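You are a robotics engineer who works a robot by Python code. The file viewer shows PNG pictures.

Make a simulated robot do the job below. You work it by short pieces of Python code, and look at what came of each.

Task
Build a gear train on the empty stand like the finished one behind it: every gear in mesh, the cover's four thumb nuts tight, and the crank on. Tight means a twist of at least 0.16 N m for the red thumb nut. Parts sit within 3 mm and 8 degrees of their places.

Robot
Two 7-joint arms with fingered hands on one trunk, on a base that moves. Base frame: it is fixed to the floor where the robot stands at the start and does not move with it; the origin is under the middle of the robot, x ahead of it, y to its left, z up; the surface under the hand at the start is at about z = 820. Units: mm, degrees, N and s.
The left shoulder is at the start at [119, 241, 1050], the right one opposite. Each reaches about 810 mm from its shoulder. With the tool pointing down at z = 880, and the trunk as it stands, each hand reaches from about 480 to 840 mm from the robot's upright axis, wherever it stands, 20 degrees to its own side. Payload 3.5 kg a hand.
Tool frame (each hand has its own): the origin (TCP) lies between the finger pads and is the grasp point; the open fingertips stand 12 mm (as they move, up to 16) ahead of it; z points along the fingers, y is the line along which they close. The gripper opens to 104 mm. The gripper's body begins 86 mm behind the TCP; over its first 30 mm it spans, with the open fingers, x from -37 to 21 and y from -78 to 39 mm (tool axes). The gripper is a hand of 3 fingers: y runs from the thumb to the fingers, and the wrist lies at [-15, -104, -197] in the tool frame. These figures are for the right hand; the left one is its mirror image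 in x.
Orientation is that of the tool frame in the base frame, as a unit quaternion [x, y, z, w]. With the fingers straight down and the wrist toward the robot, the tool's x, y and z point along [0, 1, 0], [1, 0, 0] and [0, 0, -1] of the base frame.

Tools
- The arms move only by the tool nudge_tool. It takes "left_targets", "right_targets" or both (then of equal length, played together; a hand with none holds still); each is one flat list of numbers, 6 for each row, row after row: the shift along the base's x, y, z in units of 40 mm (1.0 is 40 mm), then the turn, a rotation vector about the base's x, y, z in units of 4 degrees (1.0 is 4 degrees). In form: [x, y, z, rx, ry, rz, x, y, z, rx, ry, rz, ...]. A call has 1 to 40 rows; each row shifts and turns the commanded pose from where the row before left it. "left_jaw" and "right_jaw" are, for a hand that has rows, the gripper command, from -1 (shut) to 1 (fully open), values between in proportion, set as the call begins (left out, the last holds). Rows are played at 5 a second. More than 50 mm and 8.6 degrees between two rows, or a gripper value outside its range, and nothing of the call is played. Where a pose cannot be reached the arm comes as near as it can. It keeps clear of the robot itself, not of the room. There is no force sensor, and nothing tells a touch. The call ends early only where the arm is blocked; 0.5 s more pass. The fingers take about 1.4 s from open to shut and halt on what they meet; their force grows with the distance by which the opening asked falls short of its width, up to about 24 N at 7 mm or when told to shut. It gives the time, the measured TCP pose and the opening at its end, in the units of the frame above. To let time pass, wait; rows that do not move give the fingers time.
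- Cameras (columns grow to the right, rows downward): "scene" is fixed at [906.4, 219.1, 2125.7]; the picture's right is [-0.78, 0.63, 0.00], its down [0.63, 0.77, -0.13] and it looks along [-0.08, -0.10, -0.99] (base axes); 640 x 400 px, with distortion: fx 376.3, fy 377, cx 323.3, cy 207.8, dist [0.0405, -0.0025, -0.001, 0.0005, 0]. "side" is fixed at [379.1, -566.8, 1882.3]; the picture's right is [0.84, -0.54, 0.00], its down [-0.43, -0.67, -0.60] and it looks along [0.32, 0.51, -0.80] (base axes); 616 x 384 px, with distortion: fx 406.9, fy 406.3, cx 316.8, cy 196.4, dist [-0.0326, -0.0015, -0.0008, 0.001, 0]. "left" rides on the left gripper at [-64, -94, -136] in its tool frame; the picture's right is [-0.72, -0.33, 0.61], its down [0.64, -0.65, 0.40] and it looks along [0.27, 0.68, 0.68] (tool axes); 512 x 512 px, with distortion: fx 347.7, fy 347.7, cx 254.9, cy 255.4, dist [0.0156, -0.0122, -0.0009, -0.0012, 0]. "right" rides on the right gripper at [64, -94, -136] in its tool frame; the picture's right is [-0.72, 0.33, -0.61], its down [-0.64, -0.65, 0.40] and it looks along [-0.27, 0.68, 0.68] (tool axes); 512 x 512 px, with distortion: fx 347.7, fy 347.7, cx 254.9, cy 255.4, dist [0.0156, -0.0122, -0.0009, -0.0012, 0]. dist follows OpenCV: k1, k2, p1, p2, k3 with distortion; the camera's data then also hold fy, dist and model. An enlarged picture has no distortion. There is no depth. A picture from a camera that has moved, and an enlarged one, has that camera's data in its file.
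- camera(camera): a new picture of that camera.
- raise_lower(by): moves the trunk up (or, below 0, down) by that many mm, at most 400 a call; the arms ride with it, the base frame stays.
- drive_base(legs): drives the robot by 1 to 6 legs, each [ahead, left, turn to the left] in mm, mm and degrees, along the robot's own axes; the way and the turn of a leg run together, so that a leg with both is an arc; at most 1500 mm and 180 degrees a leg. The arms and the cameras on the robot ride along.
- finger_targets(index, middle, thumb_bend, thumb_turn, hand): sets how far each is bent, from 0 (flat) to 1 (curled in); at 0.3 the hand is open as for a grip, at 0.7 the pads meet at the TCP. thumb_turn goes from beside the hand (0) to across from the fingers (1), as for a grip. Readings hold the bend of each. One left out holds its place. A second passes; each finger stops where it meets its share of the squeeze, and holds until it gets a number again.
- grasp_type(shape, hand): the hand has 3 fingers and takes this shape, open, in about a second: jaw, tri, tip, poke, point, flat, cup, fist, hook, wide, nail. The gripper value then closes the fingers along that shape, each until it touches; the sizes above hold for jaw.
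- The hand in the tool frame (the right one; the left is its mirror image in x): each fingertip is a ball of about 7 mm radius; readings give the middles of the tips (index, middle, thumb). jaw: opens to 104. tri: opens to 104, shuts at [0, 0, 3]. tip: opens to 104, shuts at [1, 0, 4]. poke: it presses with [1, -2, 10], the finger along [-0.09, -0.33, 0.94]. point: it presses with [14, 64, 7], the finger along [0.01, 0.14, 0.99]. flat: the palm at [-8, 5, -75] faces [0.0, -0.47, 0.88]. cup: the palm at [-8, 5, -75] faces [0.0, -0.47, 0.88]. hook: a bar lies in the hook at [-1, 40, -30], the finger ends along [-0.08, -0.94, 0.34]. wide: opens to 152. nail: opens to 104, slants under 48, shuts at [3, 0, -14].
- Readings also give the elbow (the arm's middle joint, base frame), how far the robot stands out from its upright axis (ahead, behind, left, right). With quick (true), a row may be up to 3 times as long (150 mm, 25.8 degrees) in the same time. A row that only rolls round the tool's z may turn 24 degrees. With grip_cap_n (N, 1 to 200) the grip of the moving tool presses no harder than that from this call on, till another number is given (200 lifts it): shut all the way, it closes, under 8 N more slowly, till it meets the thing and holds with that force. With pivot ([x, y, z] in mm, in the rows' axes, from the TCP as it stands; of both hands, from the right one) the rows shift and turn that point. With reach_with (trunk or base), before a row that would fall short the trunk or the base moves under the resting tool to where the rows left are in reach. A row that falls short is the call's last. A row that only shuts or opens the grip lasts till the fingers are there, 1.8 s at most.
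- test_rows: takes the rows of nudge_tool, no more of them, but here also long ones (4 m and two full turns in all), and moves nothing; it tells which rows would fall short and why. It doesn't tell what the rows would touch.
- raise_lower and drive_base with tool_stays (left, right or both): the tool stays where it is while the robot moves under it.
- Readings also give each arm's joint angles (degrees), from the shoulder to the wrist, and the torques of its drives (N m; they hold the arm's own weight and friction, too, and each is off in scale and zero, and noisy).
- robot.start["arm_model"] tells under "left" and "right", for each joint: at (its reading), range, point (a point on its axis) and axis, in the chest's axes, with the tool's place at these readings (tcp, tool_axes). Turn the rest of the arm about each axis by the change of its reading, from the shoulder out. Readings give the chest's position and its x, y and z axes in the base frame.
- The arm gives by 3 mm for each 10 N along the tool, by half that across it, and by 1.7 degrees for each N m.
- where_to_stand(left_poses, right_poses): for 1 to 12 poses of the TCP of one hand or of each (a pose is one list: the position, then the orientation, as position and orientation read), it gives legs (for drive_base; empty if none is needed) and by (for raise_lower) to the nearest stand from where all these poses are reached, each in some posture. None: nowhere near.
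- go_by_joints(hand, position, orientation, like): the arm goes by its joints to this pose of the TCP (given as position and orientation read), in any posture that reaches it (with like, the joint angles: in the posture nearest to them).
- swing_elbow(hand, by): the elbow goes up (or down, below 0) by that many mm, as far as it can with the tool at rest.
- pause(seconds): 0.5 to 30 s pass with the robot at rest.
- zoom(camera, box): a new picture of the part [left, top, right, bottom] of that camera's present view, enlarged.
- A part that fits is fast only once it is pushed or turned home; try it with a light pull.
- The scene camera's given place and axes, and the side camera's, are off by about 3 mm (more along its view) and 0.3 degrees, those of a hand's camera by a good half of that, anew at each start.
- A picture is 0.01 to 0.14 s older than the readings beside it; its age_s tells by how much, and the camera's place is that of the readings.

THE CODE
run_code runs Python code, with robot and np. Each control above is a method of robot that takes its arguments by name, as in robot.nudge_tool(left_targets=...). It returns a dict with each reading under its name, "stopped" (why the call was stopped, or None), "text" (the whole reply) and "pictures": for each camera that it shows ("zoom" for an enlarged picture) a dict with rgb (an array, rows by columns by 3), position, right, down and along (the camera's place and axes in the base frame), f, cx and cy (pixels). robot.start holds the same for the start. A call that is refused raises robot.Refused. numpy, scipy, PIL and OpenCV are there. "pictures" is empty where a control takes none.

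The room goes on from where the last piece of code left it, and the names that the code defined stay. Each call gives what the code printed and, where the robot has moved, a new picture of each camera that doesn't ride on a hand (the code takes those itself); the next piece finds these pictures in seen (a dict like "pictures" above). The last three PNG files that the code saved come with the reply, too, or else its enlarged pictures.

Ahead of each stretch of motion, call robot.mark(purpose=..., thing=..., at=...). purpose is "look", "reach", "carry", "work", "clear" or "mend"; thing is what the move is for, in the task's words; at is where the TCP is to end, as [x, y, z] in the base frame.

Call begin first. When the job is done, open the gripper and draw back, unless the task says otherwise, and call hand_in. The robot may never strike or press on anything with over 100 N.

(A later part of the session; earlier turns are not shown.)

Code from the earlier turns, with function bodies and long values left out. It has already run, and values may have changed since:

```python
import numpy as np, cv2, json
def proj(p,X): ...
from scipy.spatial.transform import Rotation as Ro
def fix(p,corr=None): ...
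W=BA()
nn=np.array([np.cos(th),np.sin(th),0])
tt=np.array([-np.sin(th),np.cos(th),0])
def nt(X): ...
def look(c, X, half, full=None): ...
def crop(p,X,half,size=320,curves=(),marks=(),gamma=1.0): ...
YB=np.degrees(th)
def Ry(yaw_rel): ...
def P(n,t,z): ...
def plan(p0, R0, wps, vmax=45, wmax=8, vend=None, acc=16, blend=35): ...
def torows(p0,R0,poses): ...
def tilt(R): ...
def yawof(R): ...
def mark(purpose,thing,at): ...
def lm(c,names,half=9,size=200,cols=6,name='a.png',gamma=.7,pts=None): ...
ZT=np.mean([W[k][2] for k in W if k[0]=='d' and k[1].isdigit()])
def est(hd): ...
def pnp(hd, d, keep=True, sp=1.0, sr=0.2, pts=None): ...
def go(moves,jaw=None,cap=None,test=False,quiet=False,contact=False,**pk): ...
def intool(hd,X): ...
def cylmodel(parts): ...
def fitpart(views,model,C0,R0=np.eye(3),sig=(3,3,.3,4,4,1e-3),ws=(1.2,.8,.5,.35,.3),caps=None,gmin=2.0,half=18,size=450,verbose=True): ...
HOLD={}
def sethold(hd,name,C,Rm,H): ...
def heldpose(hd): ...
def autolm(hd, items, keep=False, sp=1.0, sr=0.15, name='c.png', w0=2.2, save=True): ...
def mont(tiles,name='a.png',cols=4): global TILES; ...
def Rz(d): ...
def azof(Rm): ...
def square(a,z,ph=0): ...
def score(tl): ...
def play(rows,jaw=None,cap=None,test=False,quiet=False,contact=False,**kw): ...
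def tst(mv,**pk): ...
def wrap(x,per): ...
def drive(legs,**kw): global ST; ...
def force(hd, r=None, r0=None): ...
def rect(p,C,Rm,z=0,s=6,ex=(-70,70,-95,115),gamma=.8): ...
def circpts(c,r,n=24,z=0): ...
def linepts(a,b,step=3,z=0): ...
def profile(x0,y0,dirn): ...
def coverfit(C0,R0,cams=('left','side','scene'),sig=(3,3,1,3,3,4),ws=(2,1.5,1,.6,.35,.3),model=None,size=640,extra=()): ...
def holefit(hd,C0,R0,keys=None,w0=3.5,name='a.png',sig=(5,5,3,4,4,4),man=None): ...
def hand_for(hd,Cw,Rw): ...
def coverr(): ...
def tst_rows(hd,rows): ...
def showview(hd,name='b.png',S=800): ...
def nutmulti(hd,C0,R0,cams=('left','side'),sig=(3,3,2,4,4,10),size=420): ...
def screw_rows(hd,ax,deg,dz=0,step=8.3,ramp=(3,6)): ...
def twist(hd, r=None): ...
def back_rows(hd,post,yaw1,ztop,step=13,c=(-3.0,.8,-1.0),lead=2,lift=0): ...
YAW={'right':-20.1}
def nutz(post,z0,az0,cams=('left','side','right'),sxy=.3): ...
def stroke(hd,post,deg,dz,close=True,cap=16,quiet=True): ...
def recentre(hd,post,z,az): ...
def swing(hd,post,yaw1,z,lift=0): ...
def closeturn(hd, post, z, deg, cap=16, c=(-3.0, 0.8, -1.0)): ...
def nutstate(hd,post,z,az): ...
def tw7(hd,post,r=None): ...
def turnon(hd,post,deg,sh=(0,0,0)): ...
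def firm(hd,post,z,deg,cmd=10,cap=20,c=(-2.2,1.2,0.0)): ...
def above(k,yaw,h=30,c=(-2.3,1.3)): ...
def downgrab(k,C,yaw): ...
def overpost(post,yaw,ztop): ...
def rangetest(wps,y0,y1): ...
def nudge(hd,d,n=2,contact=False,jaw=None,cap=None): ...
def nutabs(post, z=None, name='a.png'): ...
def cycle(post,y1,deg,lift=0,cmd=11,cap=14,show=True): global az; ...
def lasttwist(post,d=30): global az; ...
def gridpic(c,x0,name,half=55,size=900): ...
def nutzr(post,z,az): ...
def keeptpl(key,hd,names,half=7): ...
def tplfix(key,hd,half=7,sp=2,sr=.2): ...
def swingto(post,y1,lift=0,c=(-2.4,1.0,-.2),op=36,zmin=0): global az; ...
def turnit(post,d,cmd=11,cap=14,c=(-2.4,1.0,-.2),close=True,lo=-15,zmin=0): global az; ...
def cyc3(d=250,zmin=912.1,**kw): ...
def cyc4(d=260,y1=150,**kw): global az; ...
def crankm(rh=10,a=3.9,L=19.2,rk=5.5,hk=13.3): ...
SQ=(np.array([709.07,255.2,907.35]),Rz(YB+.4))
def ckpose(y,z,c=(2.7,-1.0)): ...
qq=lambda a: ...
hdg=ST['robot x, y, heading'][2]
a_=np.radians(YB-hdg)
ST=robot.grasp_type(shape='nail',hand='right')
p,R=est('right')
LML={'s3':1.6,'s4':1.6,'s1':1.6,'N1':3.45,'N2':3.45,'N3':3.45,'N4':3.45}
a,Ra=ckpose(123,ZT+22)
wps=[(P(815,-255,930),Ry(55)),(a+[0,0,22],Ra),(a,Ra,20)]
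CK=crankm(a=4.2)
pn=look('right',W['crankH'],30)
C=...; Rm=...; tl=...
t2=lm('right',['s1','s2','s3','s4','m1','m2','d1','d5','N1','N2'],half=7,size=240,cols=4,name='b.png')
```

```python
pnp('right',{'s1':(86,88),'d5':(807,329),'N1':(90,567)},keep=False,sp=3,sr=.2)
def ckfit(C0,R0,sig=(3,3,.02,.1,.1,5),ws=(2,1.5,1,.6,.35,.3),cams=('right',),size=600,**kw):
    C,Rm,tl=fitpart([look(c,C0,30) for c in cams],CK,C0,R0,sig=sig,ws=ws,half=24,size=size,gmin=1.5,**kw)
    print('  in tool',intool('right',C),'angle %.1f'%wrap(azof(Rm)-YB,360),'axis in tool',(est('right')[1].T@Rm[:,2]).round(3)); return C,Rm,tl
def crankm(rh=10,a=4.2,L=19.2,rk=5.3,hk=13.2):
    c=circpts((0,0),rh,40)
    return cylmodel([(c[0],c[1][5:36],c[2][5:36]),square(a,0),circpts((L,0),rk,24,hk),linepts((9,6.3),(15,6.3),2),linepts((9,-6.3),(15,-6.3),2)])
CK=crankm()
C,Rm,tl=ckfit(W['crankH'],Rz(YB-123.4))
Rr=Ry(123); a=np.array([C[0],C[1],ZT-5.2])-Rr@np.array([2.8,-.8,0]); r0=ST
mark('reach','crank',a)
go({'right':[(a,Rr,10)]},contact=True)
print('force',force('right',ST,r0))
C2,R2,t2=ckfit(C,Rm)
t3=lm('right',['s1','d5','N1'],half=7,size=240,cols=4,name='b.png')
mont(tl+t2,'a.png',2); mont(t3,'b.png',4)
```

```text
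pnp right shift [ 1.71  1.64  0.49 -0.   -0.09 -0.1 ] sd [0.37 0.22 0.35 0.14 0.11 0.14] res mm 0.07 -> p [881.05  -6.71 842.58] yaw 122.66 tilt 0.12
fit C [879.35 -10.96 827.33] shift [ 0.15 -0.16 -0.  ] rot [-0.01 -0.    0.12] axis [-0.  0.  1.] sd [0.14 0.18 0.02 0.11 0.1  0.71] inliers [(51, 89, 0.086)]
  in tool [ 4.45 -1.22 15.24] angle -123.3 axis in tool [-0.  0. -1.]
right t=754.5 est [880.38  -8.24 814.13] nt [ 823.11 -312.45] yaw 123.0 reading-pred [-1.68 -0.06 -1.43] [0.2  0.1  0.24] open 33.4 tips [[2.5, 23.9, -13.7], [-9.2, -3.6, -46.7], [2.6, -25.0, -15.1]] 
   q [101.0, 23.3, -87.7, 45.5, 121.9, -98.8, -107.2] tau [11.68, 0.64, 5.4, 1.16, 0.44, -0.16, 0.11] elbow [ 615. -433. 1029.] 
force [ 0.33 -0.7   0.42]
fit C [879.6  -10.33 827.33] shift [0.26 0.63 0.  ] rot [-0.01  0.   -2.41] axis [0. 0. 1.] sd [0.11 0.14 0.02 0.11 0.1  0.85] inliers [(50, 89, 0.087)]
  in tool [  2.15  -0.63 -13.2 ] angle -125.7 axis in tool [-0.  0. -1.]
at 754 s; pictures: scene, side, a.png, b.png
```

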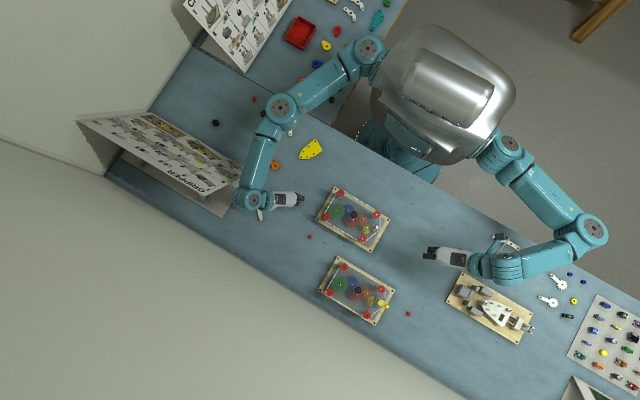

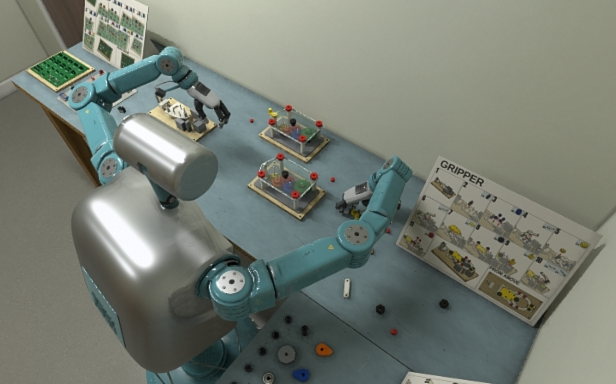

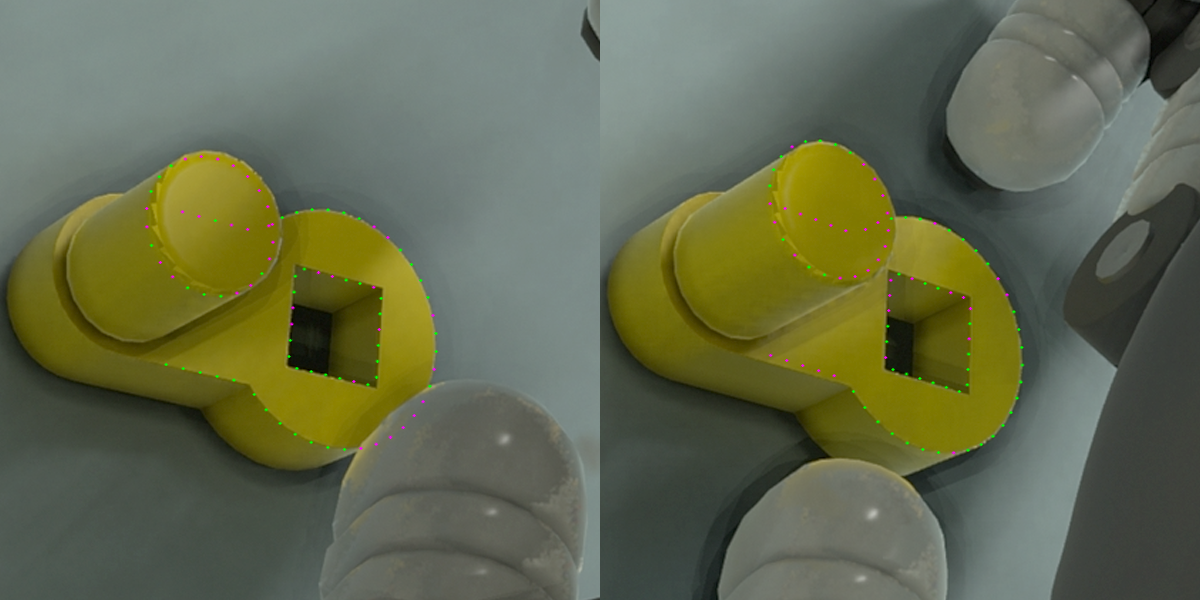

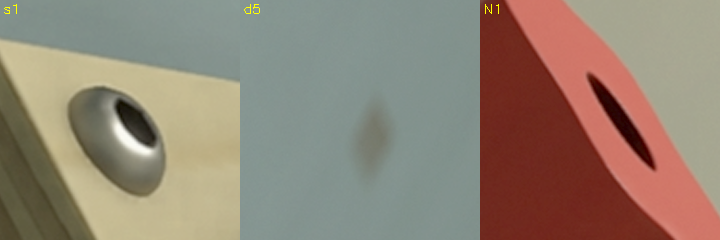

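```python
pnp('right',{'s1':(135,122),'d5':(373,140),'N1':(621,121)},keep=False,sp=2,sr=.15)
def crankm(rh=10,a=4.2,L=19.2,rk=5.5,w=6.3):
    c=circpts((0,0),rh,48); sq=square(a,0); base=cylmodel([(c[0],c[1][7:43],c[2][7:43]),sq,linepts((9,w),(17,w),1.5)])
    kn=cylmodel([('s',2,11,rk),('c',0,rk,'near')])
    def f(C,Rm,o):
        X,T=base(C,Rm,o); X2,T2=kn(C+Rm[:,0]*L,Rm,o); return np.vstack([X,X2]),np.vstack([T,T2])
    return f
pn=look('right',C2,30); res=[]
for L_ in (18.5,19,19.5,20):
  for rk in (5.25,5.5,5.75):
    for w_ in (6,6.3,6.5):
      for a_ in (4.15,4.25,4.35):
        Cx,Rx,tx=fitpart([pn],crankm(L=L_,rk=rk,w=w_,a=a_),W['crankH'],Rz(YB-123.5),sig=(2,2,.02,.1,.1,3),ws=(1,.6,.35,.25),half=24,size=700,gmin=1.2,verbose=False); res.append((score(tx),L_,rk,w_,a_,wrap(azof(Rx)-YB,360),Cx,tx))
res.sort(key=lambda r:-r[0])
for r_ in res[:6]: print(r_[:7])
mont(res[0][7],'a.png',1); print(intool('right',res[0][6]),est('right')[0][2]-ZT)
```

```text
pnp right shift [-0.87  0.1  -0.71  0.   -0.07  0.05] sd [0.27 0.21 0.25 0.11 0.07 0.12] res mm 0.01 -> p [879.52  -8.14 813.42] yaw 123.05 tilt 0.07
(507, 19, 5.5, 6.5, 4.35, np.float64(-123.90628769100942), array([878.89, -10.86, 827.33]))
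(505, 18.5, 5.5, 6.5, 4.35, np.float64(-124.47436566432302), array([878.86, -11.  , 827.33]))
(480, 19, 5.5, 6, 4.35, np.float64(-123.91698394538702), array([878.89, -10.86, 827.33]))
(471, 19, 5.5, 6.3, 4.35, np.float64(-123.91021659999004), array([878.89, -10.86, 827.33]))
(469, 19, 5.5, 6.5, 4.25, np.float64(-124.04322057901649), array([878.91, -10.81, 827.33]))
(455, 19, 5.5, 6.3, 4.25, np.float64(-123.99028293523665), array([878.91, -10.85, 827.33]))
[  2.54  -1.14 -13.91] -5.909540979862641
at 754 s; pictures: a.png
```

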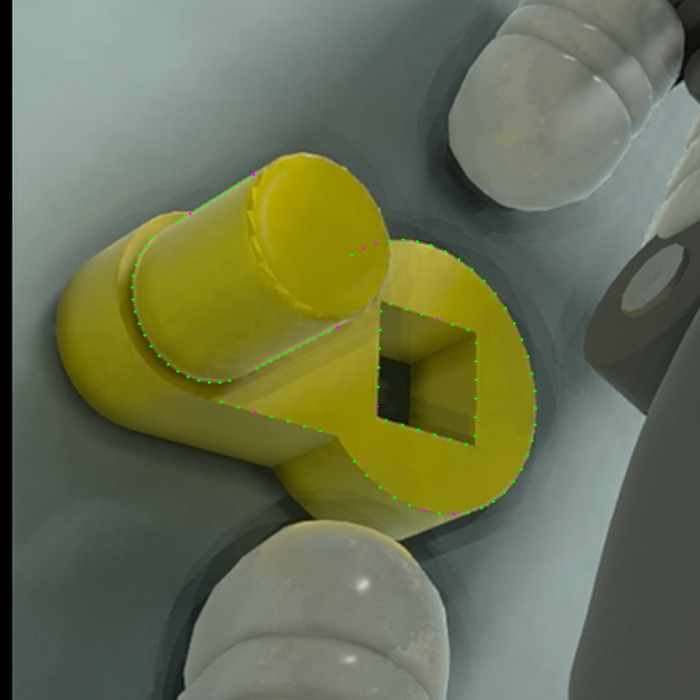

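```python
CK=crankm(L=19,rk=5.5,w=6.5,a=4.35); C2=res[0][6]; R2=Rz(YB-123.9)
play({'right':[np.r_[0,0,.3/40,0,0,0]]+[np.zeros(6)]*3},{'right':6},8,contact=True)
C3,R3,tl=ckfit(C2,R2,sig=(3,3,.02,4,4,8),size=700)
t2=[crop(look(c,W['crankH']+[0,0,5],40),W['crankH']+[0,0,5],38,700,gamma=.7) for c in ('side',)]
mont(tl+t2,'a.png',2)
```

```text
right t=756.2 est [879.52  -8.14 813.72] nt [ 822.34 -312.06] yaw 123.0 reading-pred [-1.02  0.34  1.58] [0.2  0.18 0.19] open 13.5 tips [[3.4, 13.1, -12.7], [-8.3, -3.9, -55.8], [2.8, -16.7, -14.7]] 
   q [101.2, 23.4, -87.6, 45.5, 121.9, -98.9, -107.1] tau [11.45, -0.73, 5.23, 0.9, 0.41, -0.26, 0.06] elbow [ 615. -433. 1029.] 
fit C [878.06 -12.13 827.33] shift [-0.84 -1.27 -0.  ] rot [-0.53  1.38  5.87] axis [0.02 0.01 1.  ] sd [0.14 0.1  0.02 0.58 1.34 0.69] inliers [(79, 110, 0.056)]
  in tool [  4.06  -1.23 -13.61] angle -118.0 axis in tool [-0.02 -0.01 -1.  ]
at 756 s; pictures: scene, side, a.png
```

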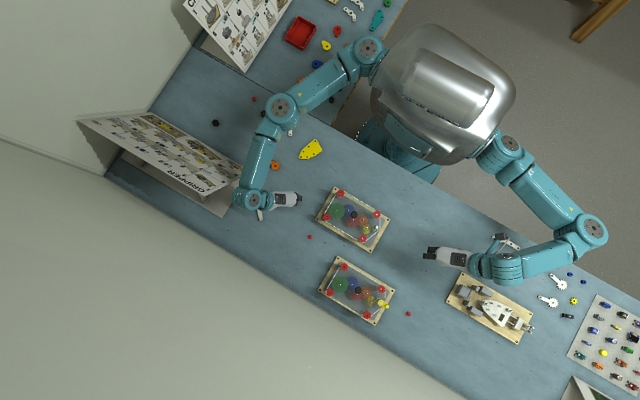

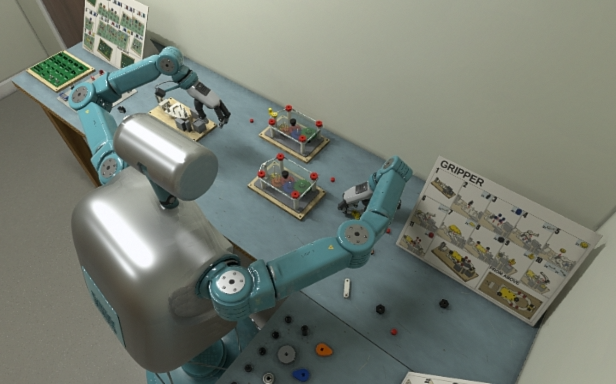

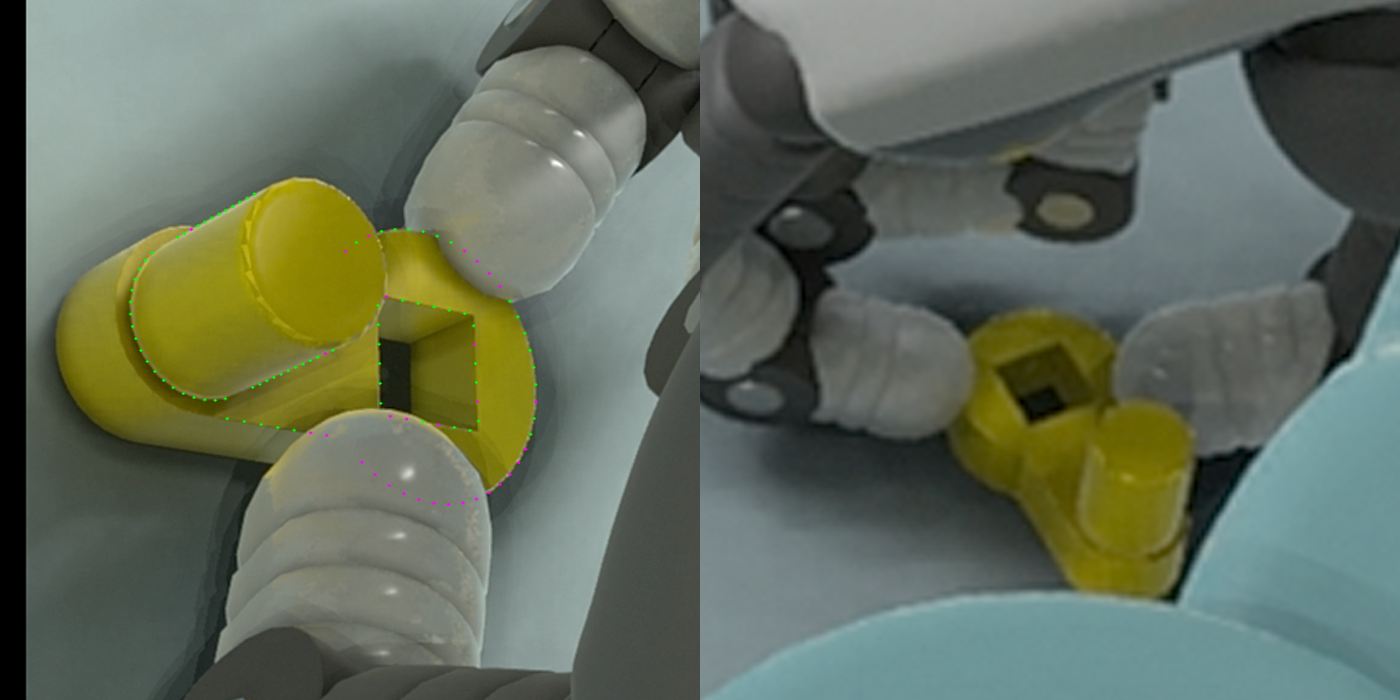

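```python
sethold('right','crank',C3,R3,8)
mark('carry','crank',W['sq']+[0,0,-15])
p,R=est('right'); go({'right':[(p+[0,0,16],R,8)]})
Ch,Rh=heldpose('right')[:2]
C4,R4,tl=ckfit(Ch,Rh,sig=(3,3,.02,6,6,8),size=600)
t2=[crop(look(c,Ch,40),Ch,38,600,gamma=.7) for c in ('side',)]
mont(tl+t2,'a.png',2)
```

```text
in tool: top [  4.06  -1.23 -13.61] bottom [ 4.25 -1.12 -5.61]
right t=757.1 est [879.5   -8.15 829.79] nt [ 822.31 -312.06] yaw 123.1 reading-pred [-0.72  0.54  2.98] [0.25 0.08 0.19] open 13.4 tips [[3.4, 13.1, -12.7], [-9.2, -3.2, -58.8], [2.8, -16.7, -14.7]] 
   q [102.5, 23.6, -86.8, 46.2, 122.0, -100.2, -105.7] tau [11.43, 0.21, 5.33, 0.83, 0.44, -0.33, 0.08] elbow [ 615. -434. 1036.] 
fit C [878.08 -12.41 843.4 ] shift [ 0.04 -0.26 -0.  ] rot [ 0.6   0.07 -0.1 ] axis [ 0.03 -0.    1.  ] sd [0.15 0.13 0.02 0.58 1.51 0.75] inliers [(76, 110, 0.066)]
  in tool [  4.24  -1.42 -13.61] angle -118.1 axis in tool [-0.02 -0.02 -1.  ]
at 757 s; pictures: scene, side, a.png
```

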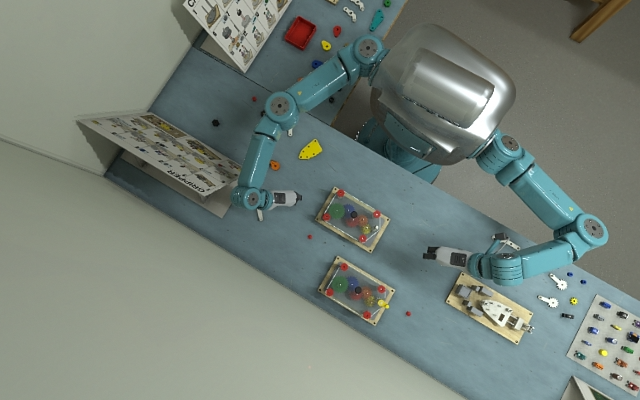

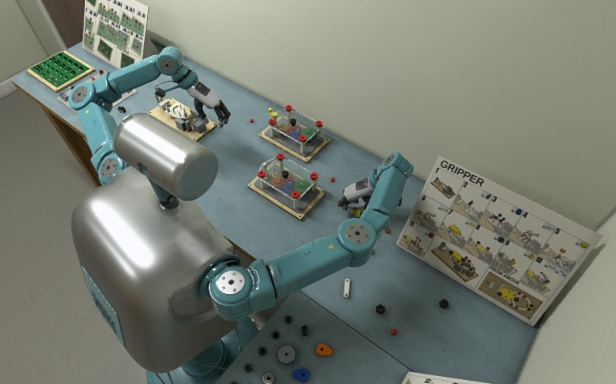

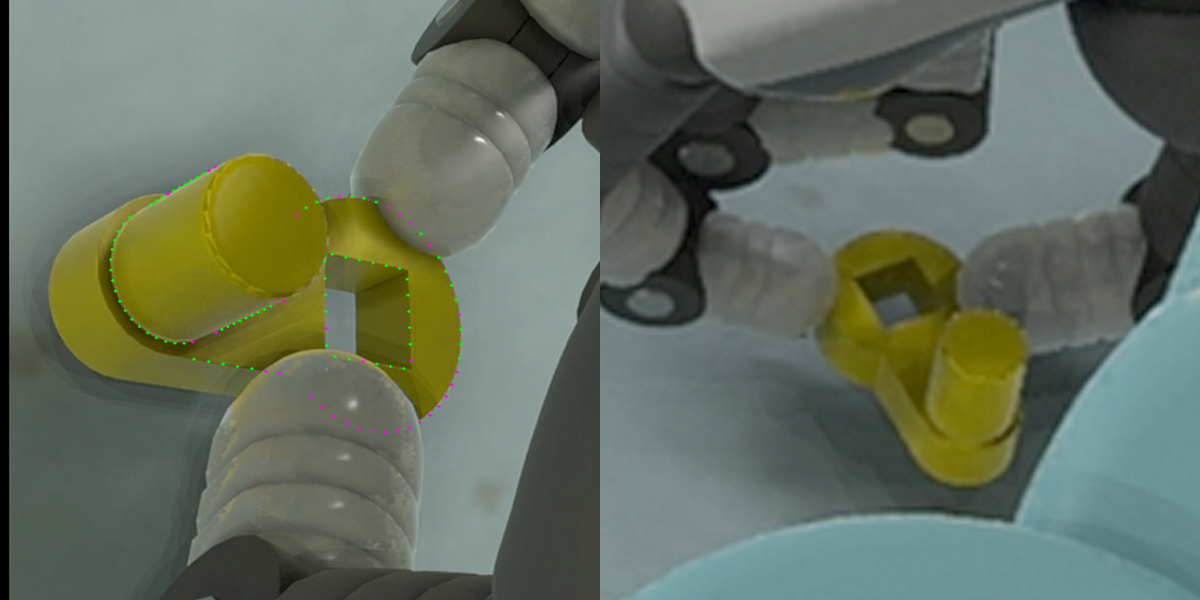

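```python
sethold('right','crank',C4,R4,8)
def cktarget(zb,ang=90.4):
    Rw=Rz(YB+ang); return hand_for('right',np.array([*W['sq'][:2],zb+8]),Rw)
p,R=est('right'); b,Rb=cktarget(911.5); print(yawof(Rb),tilt(Rb),b)
wps=[(P(818,-300,905),Ry(105)),(P(795,-205,934),Ry(55)),(P(758,-40,930),Ry(-22)),(b+[0,0,12],Rb),(b,Rb,12)]
print(tst({'right':wps},vmax=38,wmax=7),[nt(x[0]).round().tolist() for x in plan(p,R,wps,vmax=38,wmax=7)])
go({'right':wps},vmax=38,wmax=7); YAW['right']=yawof(Rb)
autolm('left',LML,w0=3)
t3=lm('right',['s1','s2','s3','s4','m1','m3','N1','N2','N3','N4','mN1'],half=7,size=240,cols=4,name='b.png')
Ch,Rh=heldpose('right')[:2]
t2=[crop(look(c,Ch,34),Ch-[0,0,4],32,600,gamma=.7) for c in ('right','left')]
mont(t2,'a.png',2); mont(t3,'b.png',4)
```

```text
in tool: top [  4.24  -1.42 -13.61] bottom [ 4.37 -1.25 -5.61]
-28.432328968572648 1.4898802910914712 [709.56 250.63 905.93]
ok [[822.0, -311.0, 836.0], [821.0, -308.0, 854.0], [819.0, -304.0, 881.0], [817.0, -296.0, 902.0], [814.0, -285.0, 910.0], [811.0, -271.0, 914.0], [808.0, -258.0, 918.0], [805.0, -245.0, 922.0], [802.0, -232.0, 926.0], [798.0, -219.0, 930.0], [795.0, -206.0, 933.0], [792.0, -191.0, 934.0], [789.0, -176.0, 933.0], [785.0, -162.0, 933.0], [782.0, -147.0, 933.0], [779.0, -132.0, 932.0], [775.0, -117.0, 932.0], [772.0, -102.0, 932.0], [769.0, -88.0, 931.0], [765.0, -73.0, 931.0], [762.0, -58.0, 930.0], [758.0, -42.0, 929.0], [754.0, -21.0, 922.0], [752.0, -10.0, 913.0], [752.0, -10.0, 906.0]]
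right t=762.6 est [709.57 250.58 905.49] nt [752.44 -10.51] yaw -28.4 reading-pred [-0.26  0.57 -0.63] [ 0.06 -0.2   0.22] open 13.2 tips [[3.4, 13.1, -12.7], [-9.2, -3.2, -58.8], [2.8, -16.7, -14.7]] 
   q [123.6, -11.6, -95.6, 88.7, 76.3, -99.6, 117.7] tau [8.88, 3.78, 6.79, -1.26, -0.3, -0.24, 0.07] elbow [ 631. -254. 1136.] 
pnp left shift [ 0.05  0.15 -1.27 -0.18 -0.05  0.03] sd [0.31 0.18 0.39 0.05 0.08 0.04] res mm 0.31 -> p [630.26 434.57 983.46] yaw -69.88 tilt 0.16
at 763 s; pictures: scene, side, c.png, a.png, b.png
```

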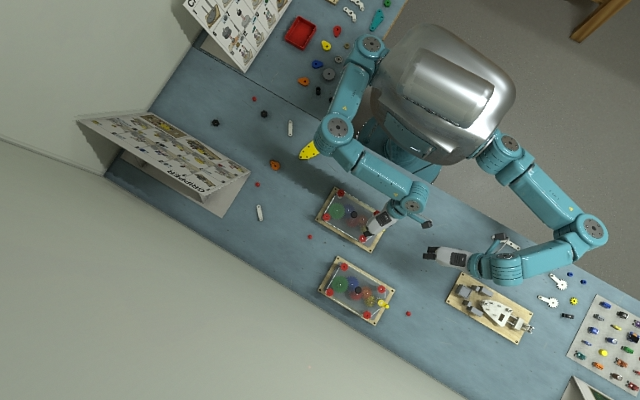

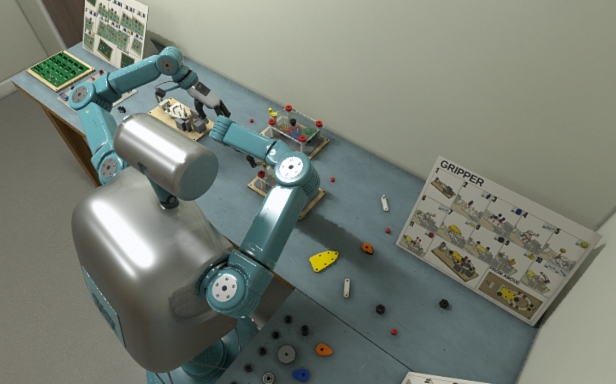

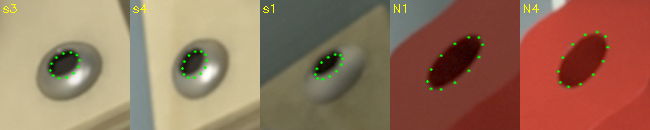

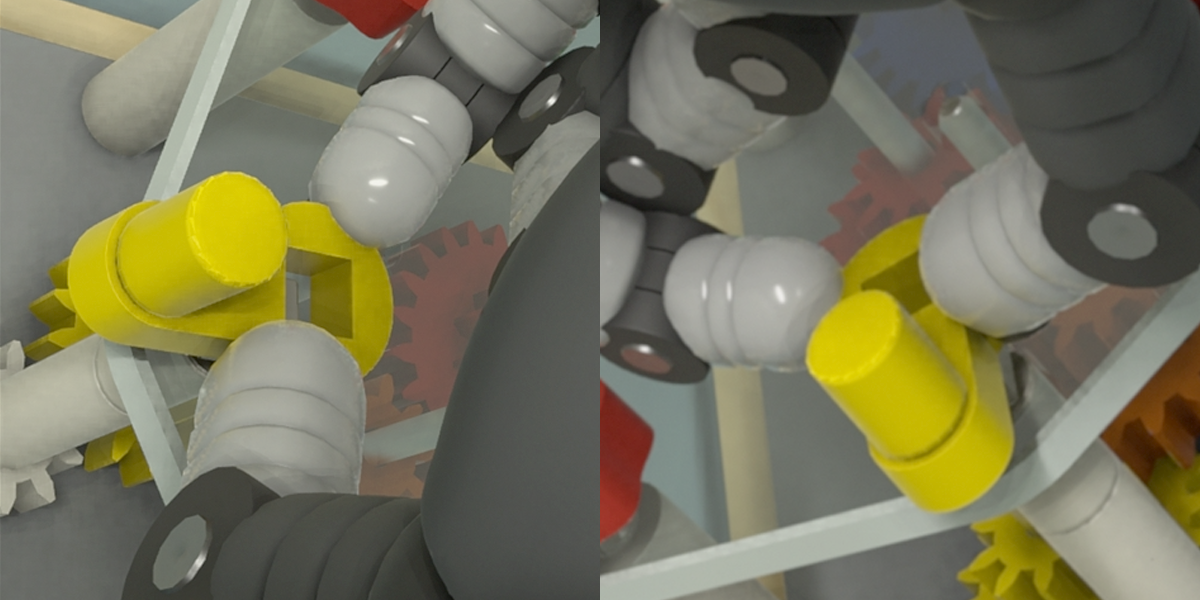

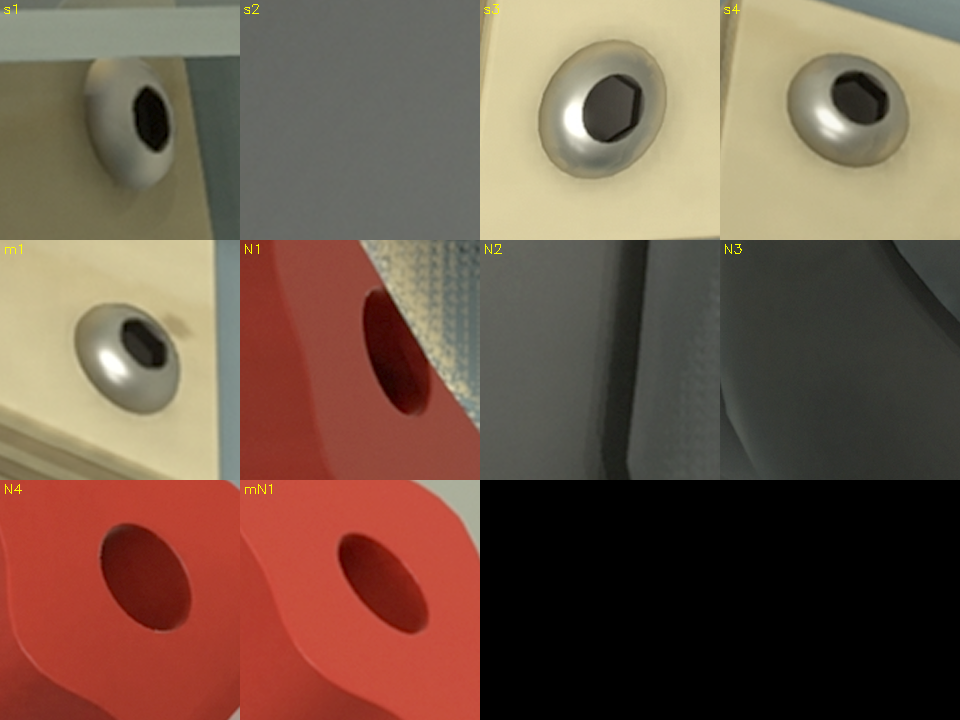

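```python
pnp('right',{'s1':(151,118),'s3':(612,107),'s4':(860,97),'m1':(143,343),'N1':(396,351),'N4':(146,577),'mN1':(383,583)},keep=False,sp=3,sr=.3)
keeptpl('ck','right',['s1','s3','s4','m1','N4','mN1'])
def crankm2(rh=10,a=4.35,L=19,rk=5.5,w=6.5):
    c=circpts((0,0),rh,48); t=np.linspace(-np.pi/2,np.pi/2,14); cap=('p',np.stack([L+w*np.cos(t),w*np.sin(t),0*t],1),np.stack([-np.sin(t),np.cos(t),0*t],1))
    base=cylmodel([(c[0],c[1][7:43],c[2][7:43]),square(a,0),linepts((9,w),(18,w),1.5),cap]); kn=cylmodel([('s',2,11,rk),('c',0,rk,'near')]); end=cylmodel([('c',-8,w,'near')])
    def f(C,Rm,o):
        o_=[base(C,Rm,o),kn(C+Rm[:,0]*L,Rm,o),end(C+Rm[:,0]*L,Rm,o)]; return np.vstack([x[0] for x in o_]),np.vstack([x[1] for x in o_])
    return f
CK=crankm2()
def ckcheck():
    Ch,Rh=heldpose('right')[:2]
    Ca,Ra,_=ckfit(Ch,Rh,sig=(3,3,.02,4,4,8),verbose=False)
    C,Rm,tl=ckfit(Ca,Ra,sig=(2,2,1.5,3,3,4),cams=('right','left'),ws=(1,.6,.35,.25),caps=[])
    B=C-Rm[:,2]*8; d=B-W['sq']; print('bottom - square',d,'nt',np.array([d@nn,d@tt]).round(2),'tilt',Rm[:2,2].round(3),'right only',Ca-Ra[:,2]*8-W['sq']); mont(tl,'a.png',2); return C,Rm
C5,R5=ckcheck()
```

```text
pnp right shift [-0.79 -0.17 -2.12  0.05 -0.2   0.18] sd [0.09 0.08 0.14 0.04 0.06 0.03] res mm 0.26 -> p [708.78 250.41 903.37] yaw -28.18 tilt 1.23
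  in tool [  4.38  -1.97 -13.6 ] angle 90.4 axis in tool [-0.03 -0.04 -1.  ]
fit C [708.17 254.88 916.3 ] shift [ 0.5  -0.28 -0.64] rot [ 0.01 -0.74 -0.  ] axis [-0.04 -0.02  1.  ] sd [0.21 0.19 0.26 0.42 0.75 0.44] inliers [(93, 147, 0.063), (49, 147, 0.093)]
  in tool [  4.17  -1.43 -12.97] angle 90.4 axis in tool [-0.04 -0.05 -1.  ]
bottom - square [-0.6  -0.19  0.96] nt [-0.62  0.03] tilt [-0.04 -0.02] right only [-1.2   0.09  1.6 ]
at 763 s; pictures: a.png
```

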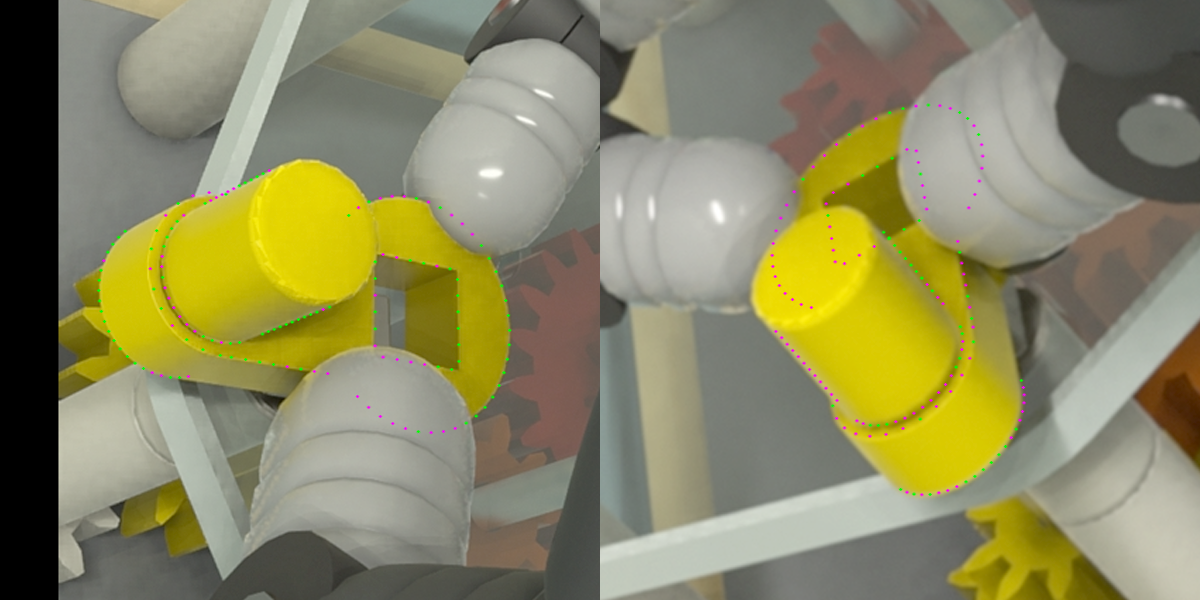

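```python
def ckzoom(C,Rm,cams=('right',),half=9,size=700):
    out=[]
    for c in cams:
        X=C-Rm[:,2]*4; pic=look(c,X,half+2); im,(pp,A)=crop(pic,X,half,size,gamma=.6); q=fix(pic)
        def dr(Pn,col):
            for w in proj(q,Pn)@A[:,:2].T+A[:,2]: cv2.circle(im,(int(w[0]*8),int(w[1]*8)),10,col,-1,cv2.LINE_AA,3)
        def sqp(a,z): return np.array([Rz(90*k)@[a,s,z] for k in range(4) for s in np.linspace(-a,a,9)])
        dr(sqp(4.35,-8)@Rm.T+C,(255,0,0)); dr(sqp(4.35,0)@Rm.T+C,(0,160,0)); dr(sqp(3.9,0)@SQ[1].T+SQ[0],(0,80,255)); out.append((im,(pp,A)))
    return out
mont(ckzoom(C5,R5,('right','left')),'a.png',2)
```

```text
at 763 s; pictures: a.png
```

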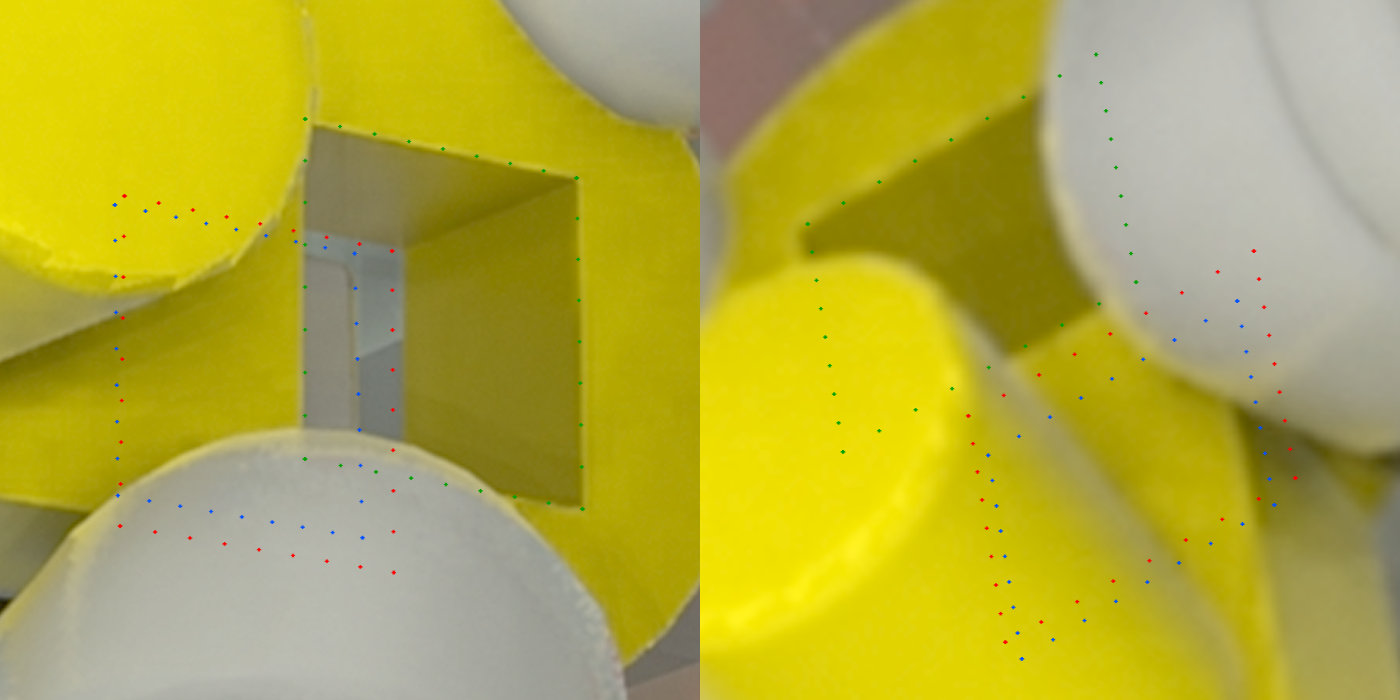

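```python
sethold('right','crank',C5,R5,8)
p,R=est('right'); B=C5-R5[:,2]*8; v=np.cross(R5[:,2],[0,0,1])*.7; Q=Ro.from_rotvec(v).as_matrix()
p1=B+Q@(p-B)+.45*nn+[0,0,-.3]; R1=Q@R; r0=ST
mark('work','crank',p1-[0,0,10])
play({'right':torows(p,R,[(p1,R1),(p1-[0,0,1.5],R1),(p1-[0,0,3.6],R1)])},contact=True)
print('force',force('right',ST,r0))
tplfix('ck','right'); C6,R6=ckcheck(); mont(ckzoom(C6,R6,('right','left')),'b.png',2)
```

```text
in tool: top [  4.17  -1.43 -12.97] bottom [ 4.45 -1.02 -4.98]
right t=763.5 est [709.07 250.51 899.52] nt [751.95 -10.4 ] yaw -28.2 reading-pred [ 1.23 -0.11  3.48] [0.27 0.19 0.05] open 13.1 tips [[3.4, 13.1, -12.7], [-9.4, -2.1, -59.3], [2.8, -16.7, -14.7]] 
   q [123.1, -11.5, -95.3, 87.4, 77.2, -99.4, 116.0] tau [8.27, 2.23, 6.39, -1.28, -0.29, -0.23, 0.1] elbow [ 634. -251. 1134.] 
force [ 0.08  0.96 -2.53]
pnp right shift [ 0.47 -0.39  2.11  0.11  0.14  0.03] sd [0.1  0.11 0.17 0.08 0.07 0.04] res mm 0.04 -> p [709.53 250.11 901.63] yaw -28.18 tilt 2.95
  in tool [  3.96  -1.65 -12.95] angle 91.4 axis in tool [-0.04 -0.07 -1.  ]
fit C [709.72 254.03 913.52] shift [ 0.67 -0.5  -1.01] rot [-0.59 -0.1   0.14] axis [-0.03 -0.    1.  ] sd [0.19 0.17 0.24 0.4  0.63 0.37] inliers [(104, 147, 0.06), (55, 147, 0.086)]
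  in tool [  3.58  -0.88 -11.97] angle 91.5 axis in tool [-0.03 -0.07 -1.  ]
bottom - square [ 0.87 -1.17 -1.83] nt [ 0.41 -1.4 ] tilt [-0.03 -0.  ] right only [ 0.19 -0.59 -0.82]
at 764 s; pictures: scene, side, a.png, b.png
```

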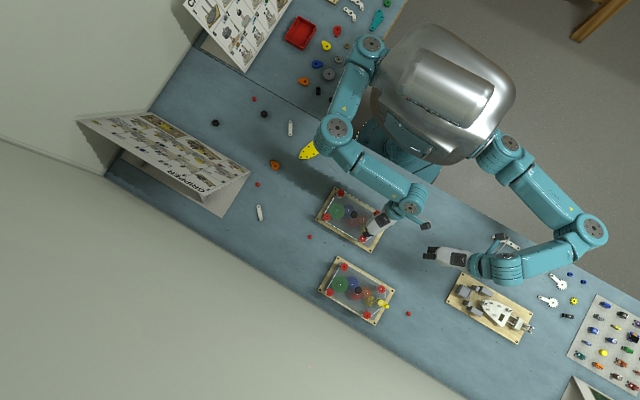

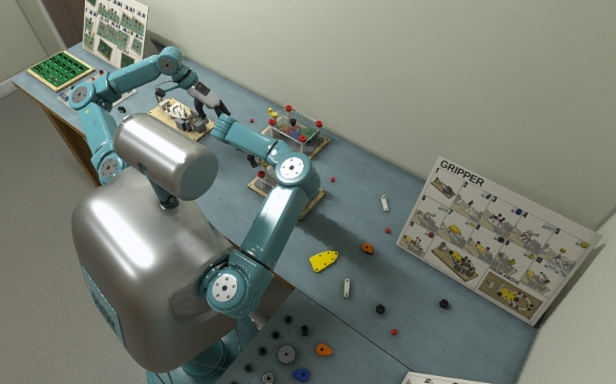

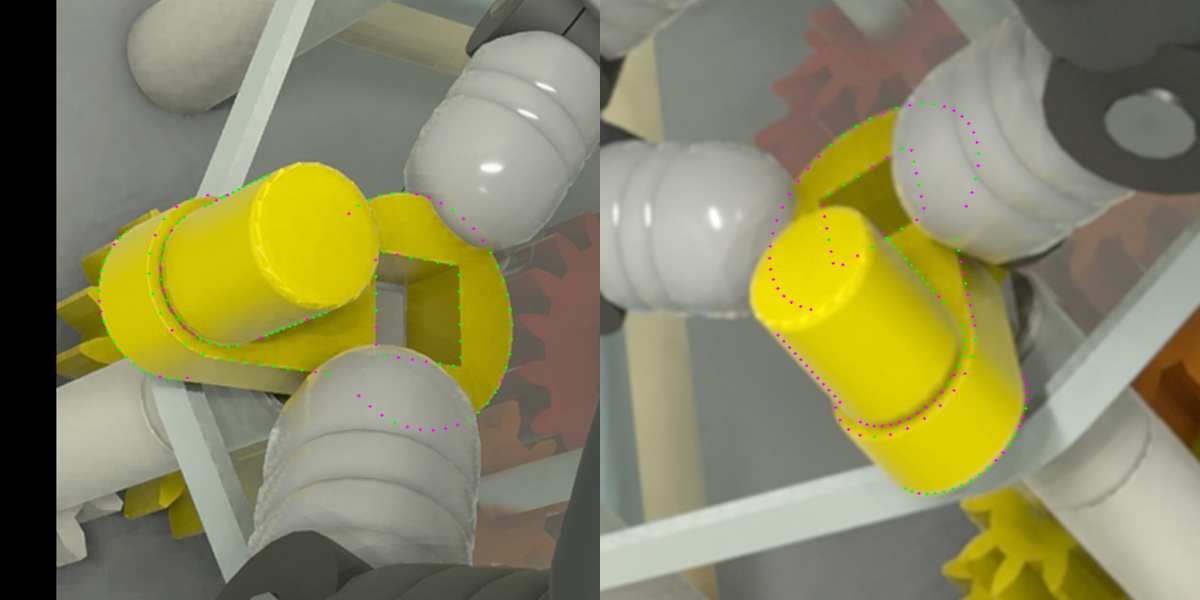

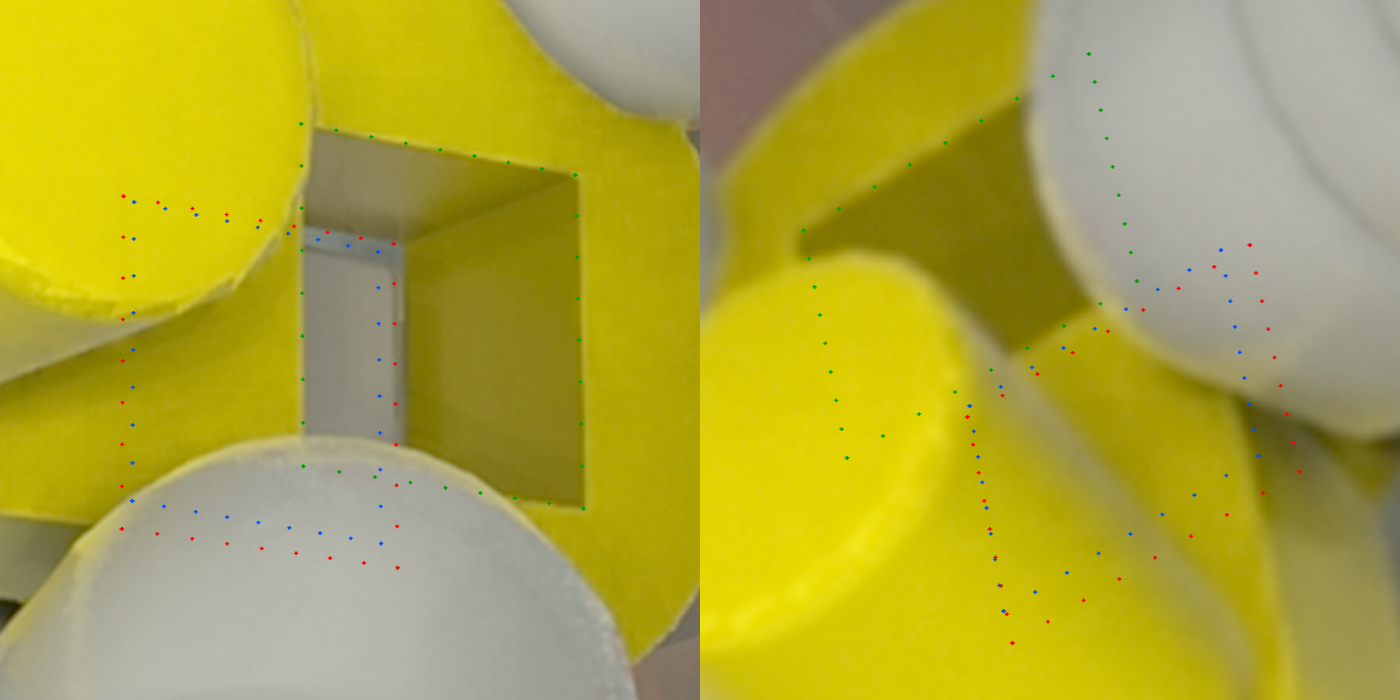

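```python
autolm('left',LML,w0=3)
HOLD['right']['c']=np.array([4.0,-1.4,-12.9])
C6,R6=ckcheck(); mont(ckzoom(C6,R6,('right','left')),'b.png',2)
X=np.array([*W['sq'][:2],902])
mont([crop(look(c,X,26),X,24,620,gamma=.6) for c in ('left','right')],'c.png',2)
```

```text
pnp left shift [-0.11 -0.4  -0.04  0.01 -0.09  0.02] sd [0.32 0.17 0.37 0.05 0.08 0.04] res mm 0.49 -> p [630.15 434.18 983.42] yaw -69.86 tilt 0.15
  in tool [  3.94  -1.59 -12.89] angle 91.5 axis in tool [-0.04 -0.07 -1.  ]
fit C [709.29 254.36 914.19] shift [ 0.18 -0.14 -0.28] rot [-0.08 -0.2  -0.02] axis [-0.03 -0.01  1.  ] sd [0.19 0.18 0.25 0.38 0.67 0.39] inliers [(106, 147, 0.058), (57, 147, 0.091)]
  in tool [  3.83  -1.37 -12.62] angle 91.5 axis in tool [-0.04 -0.07 -1.  ]
bottom - square [ 0.43 -0.77 -1.16] nt [ 0.13 -0.88] tilt [-0.03 -0.01] right only [ 0.22 -0.62 -0.88]
at 764 s; pictures: a.png, b.png, c.png
```

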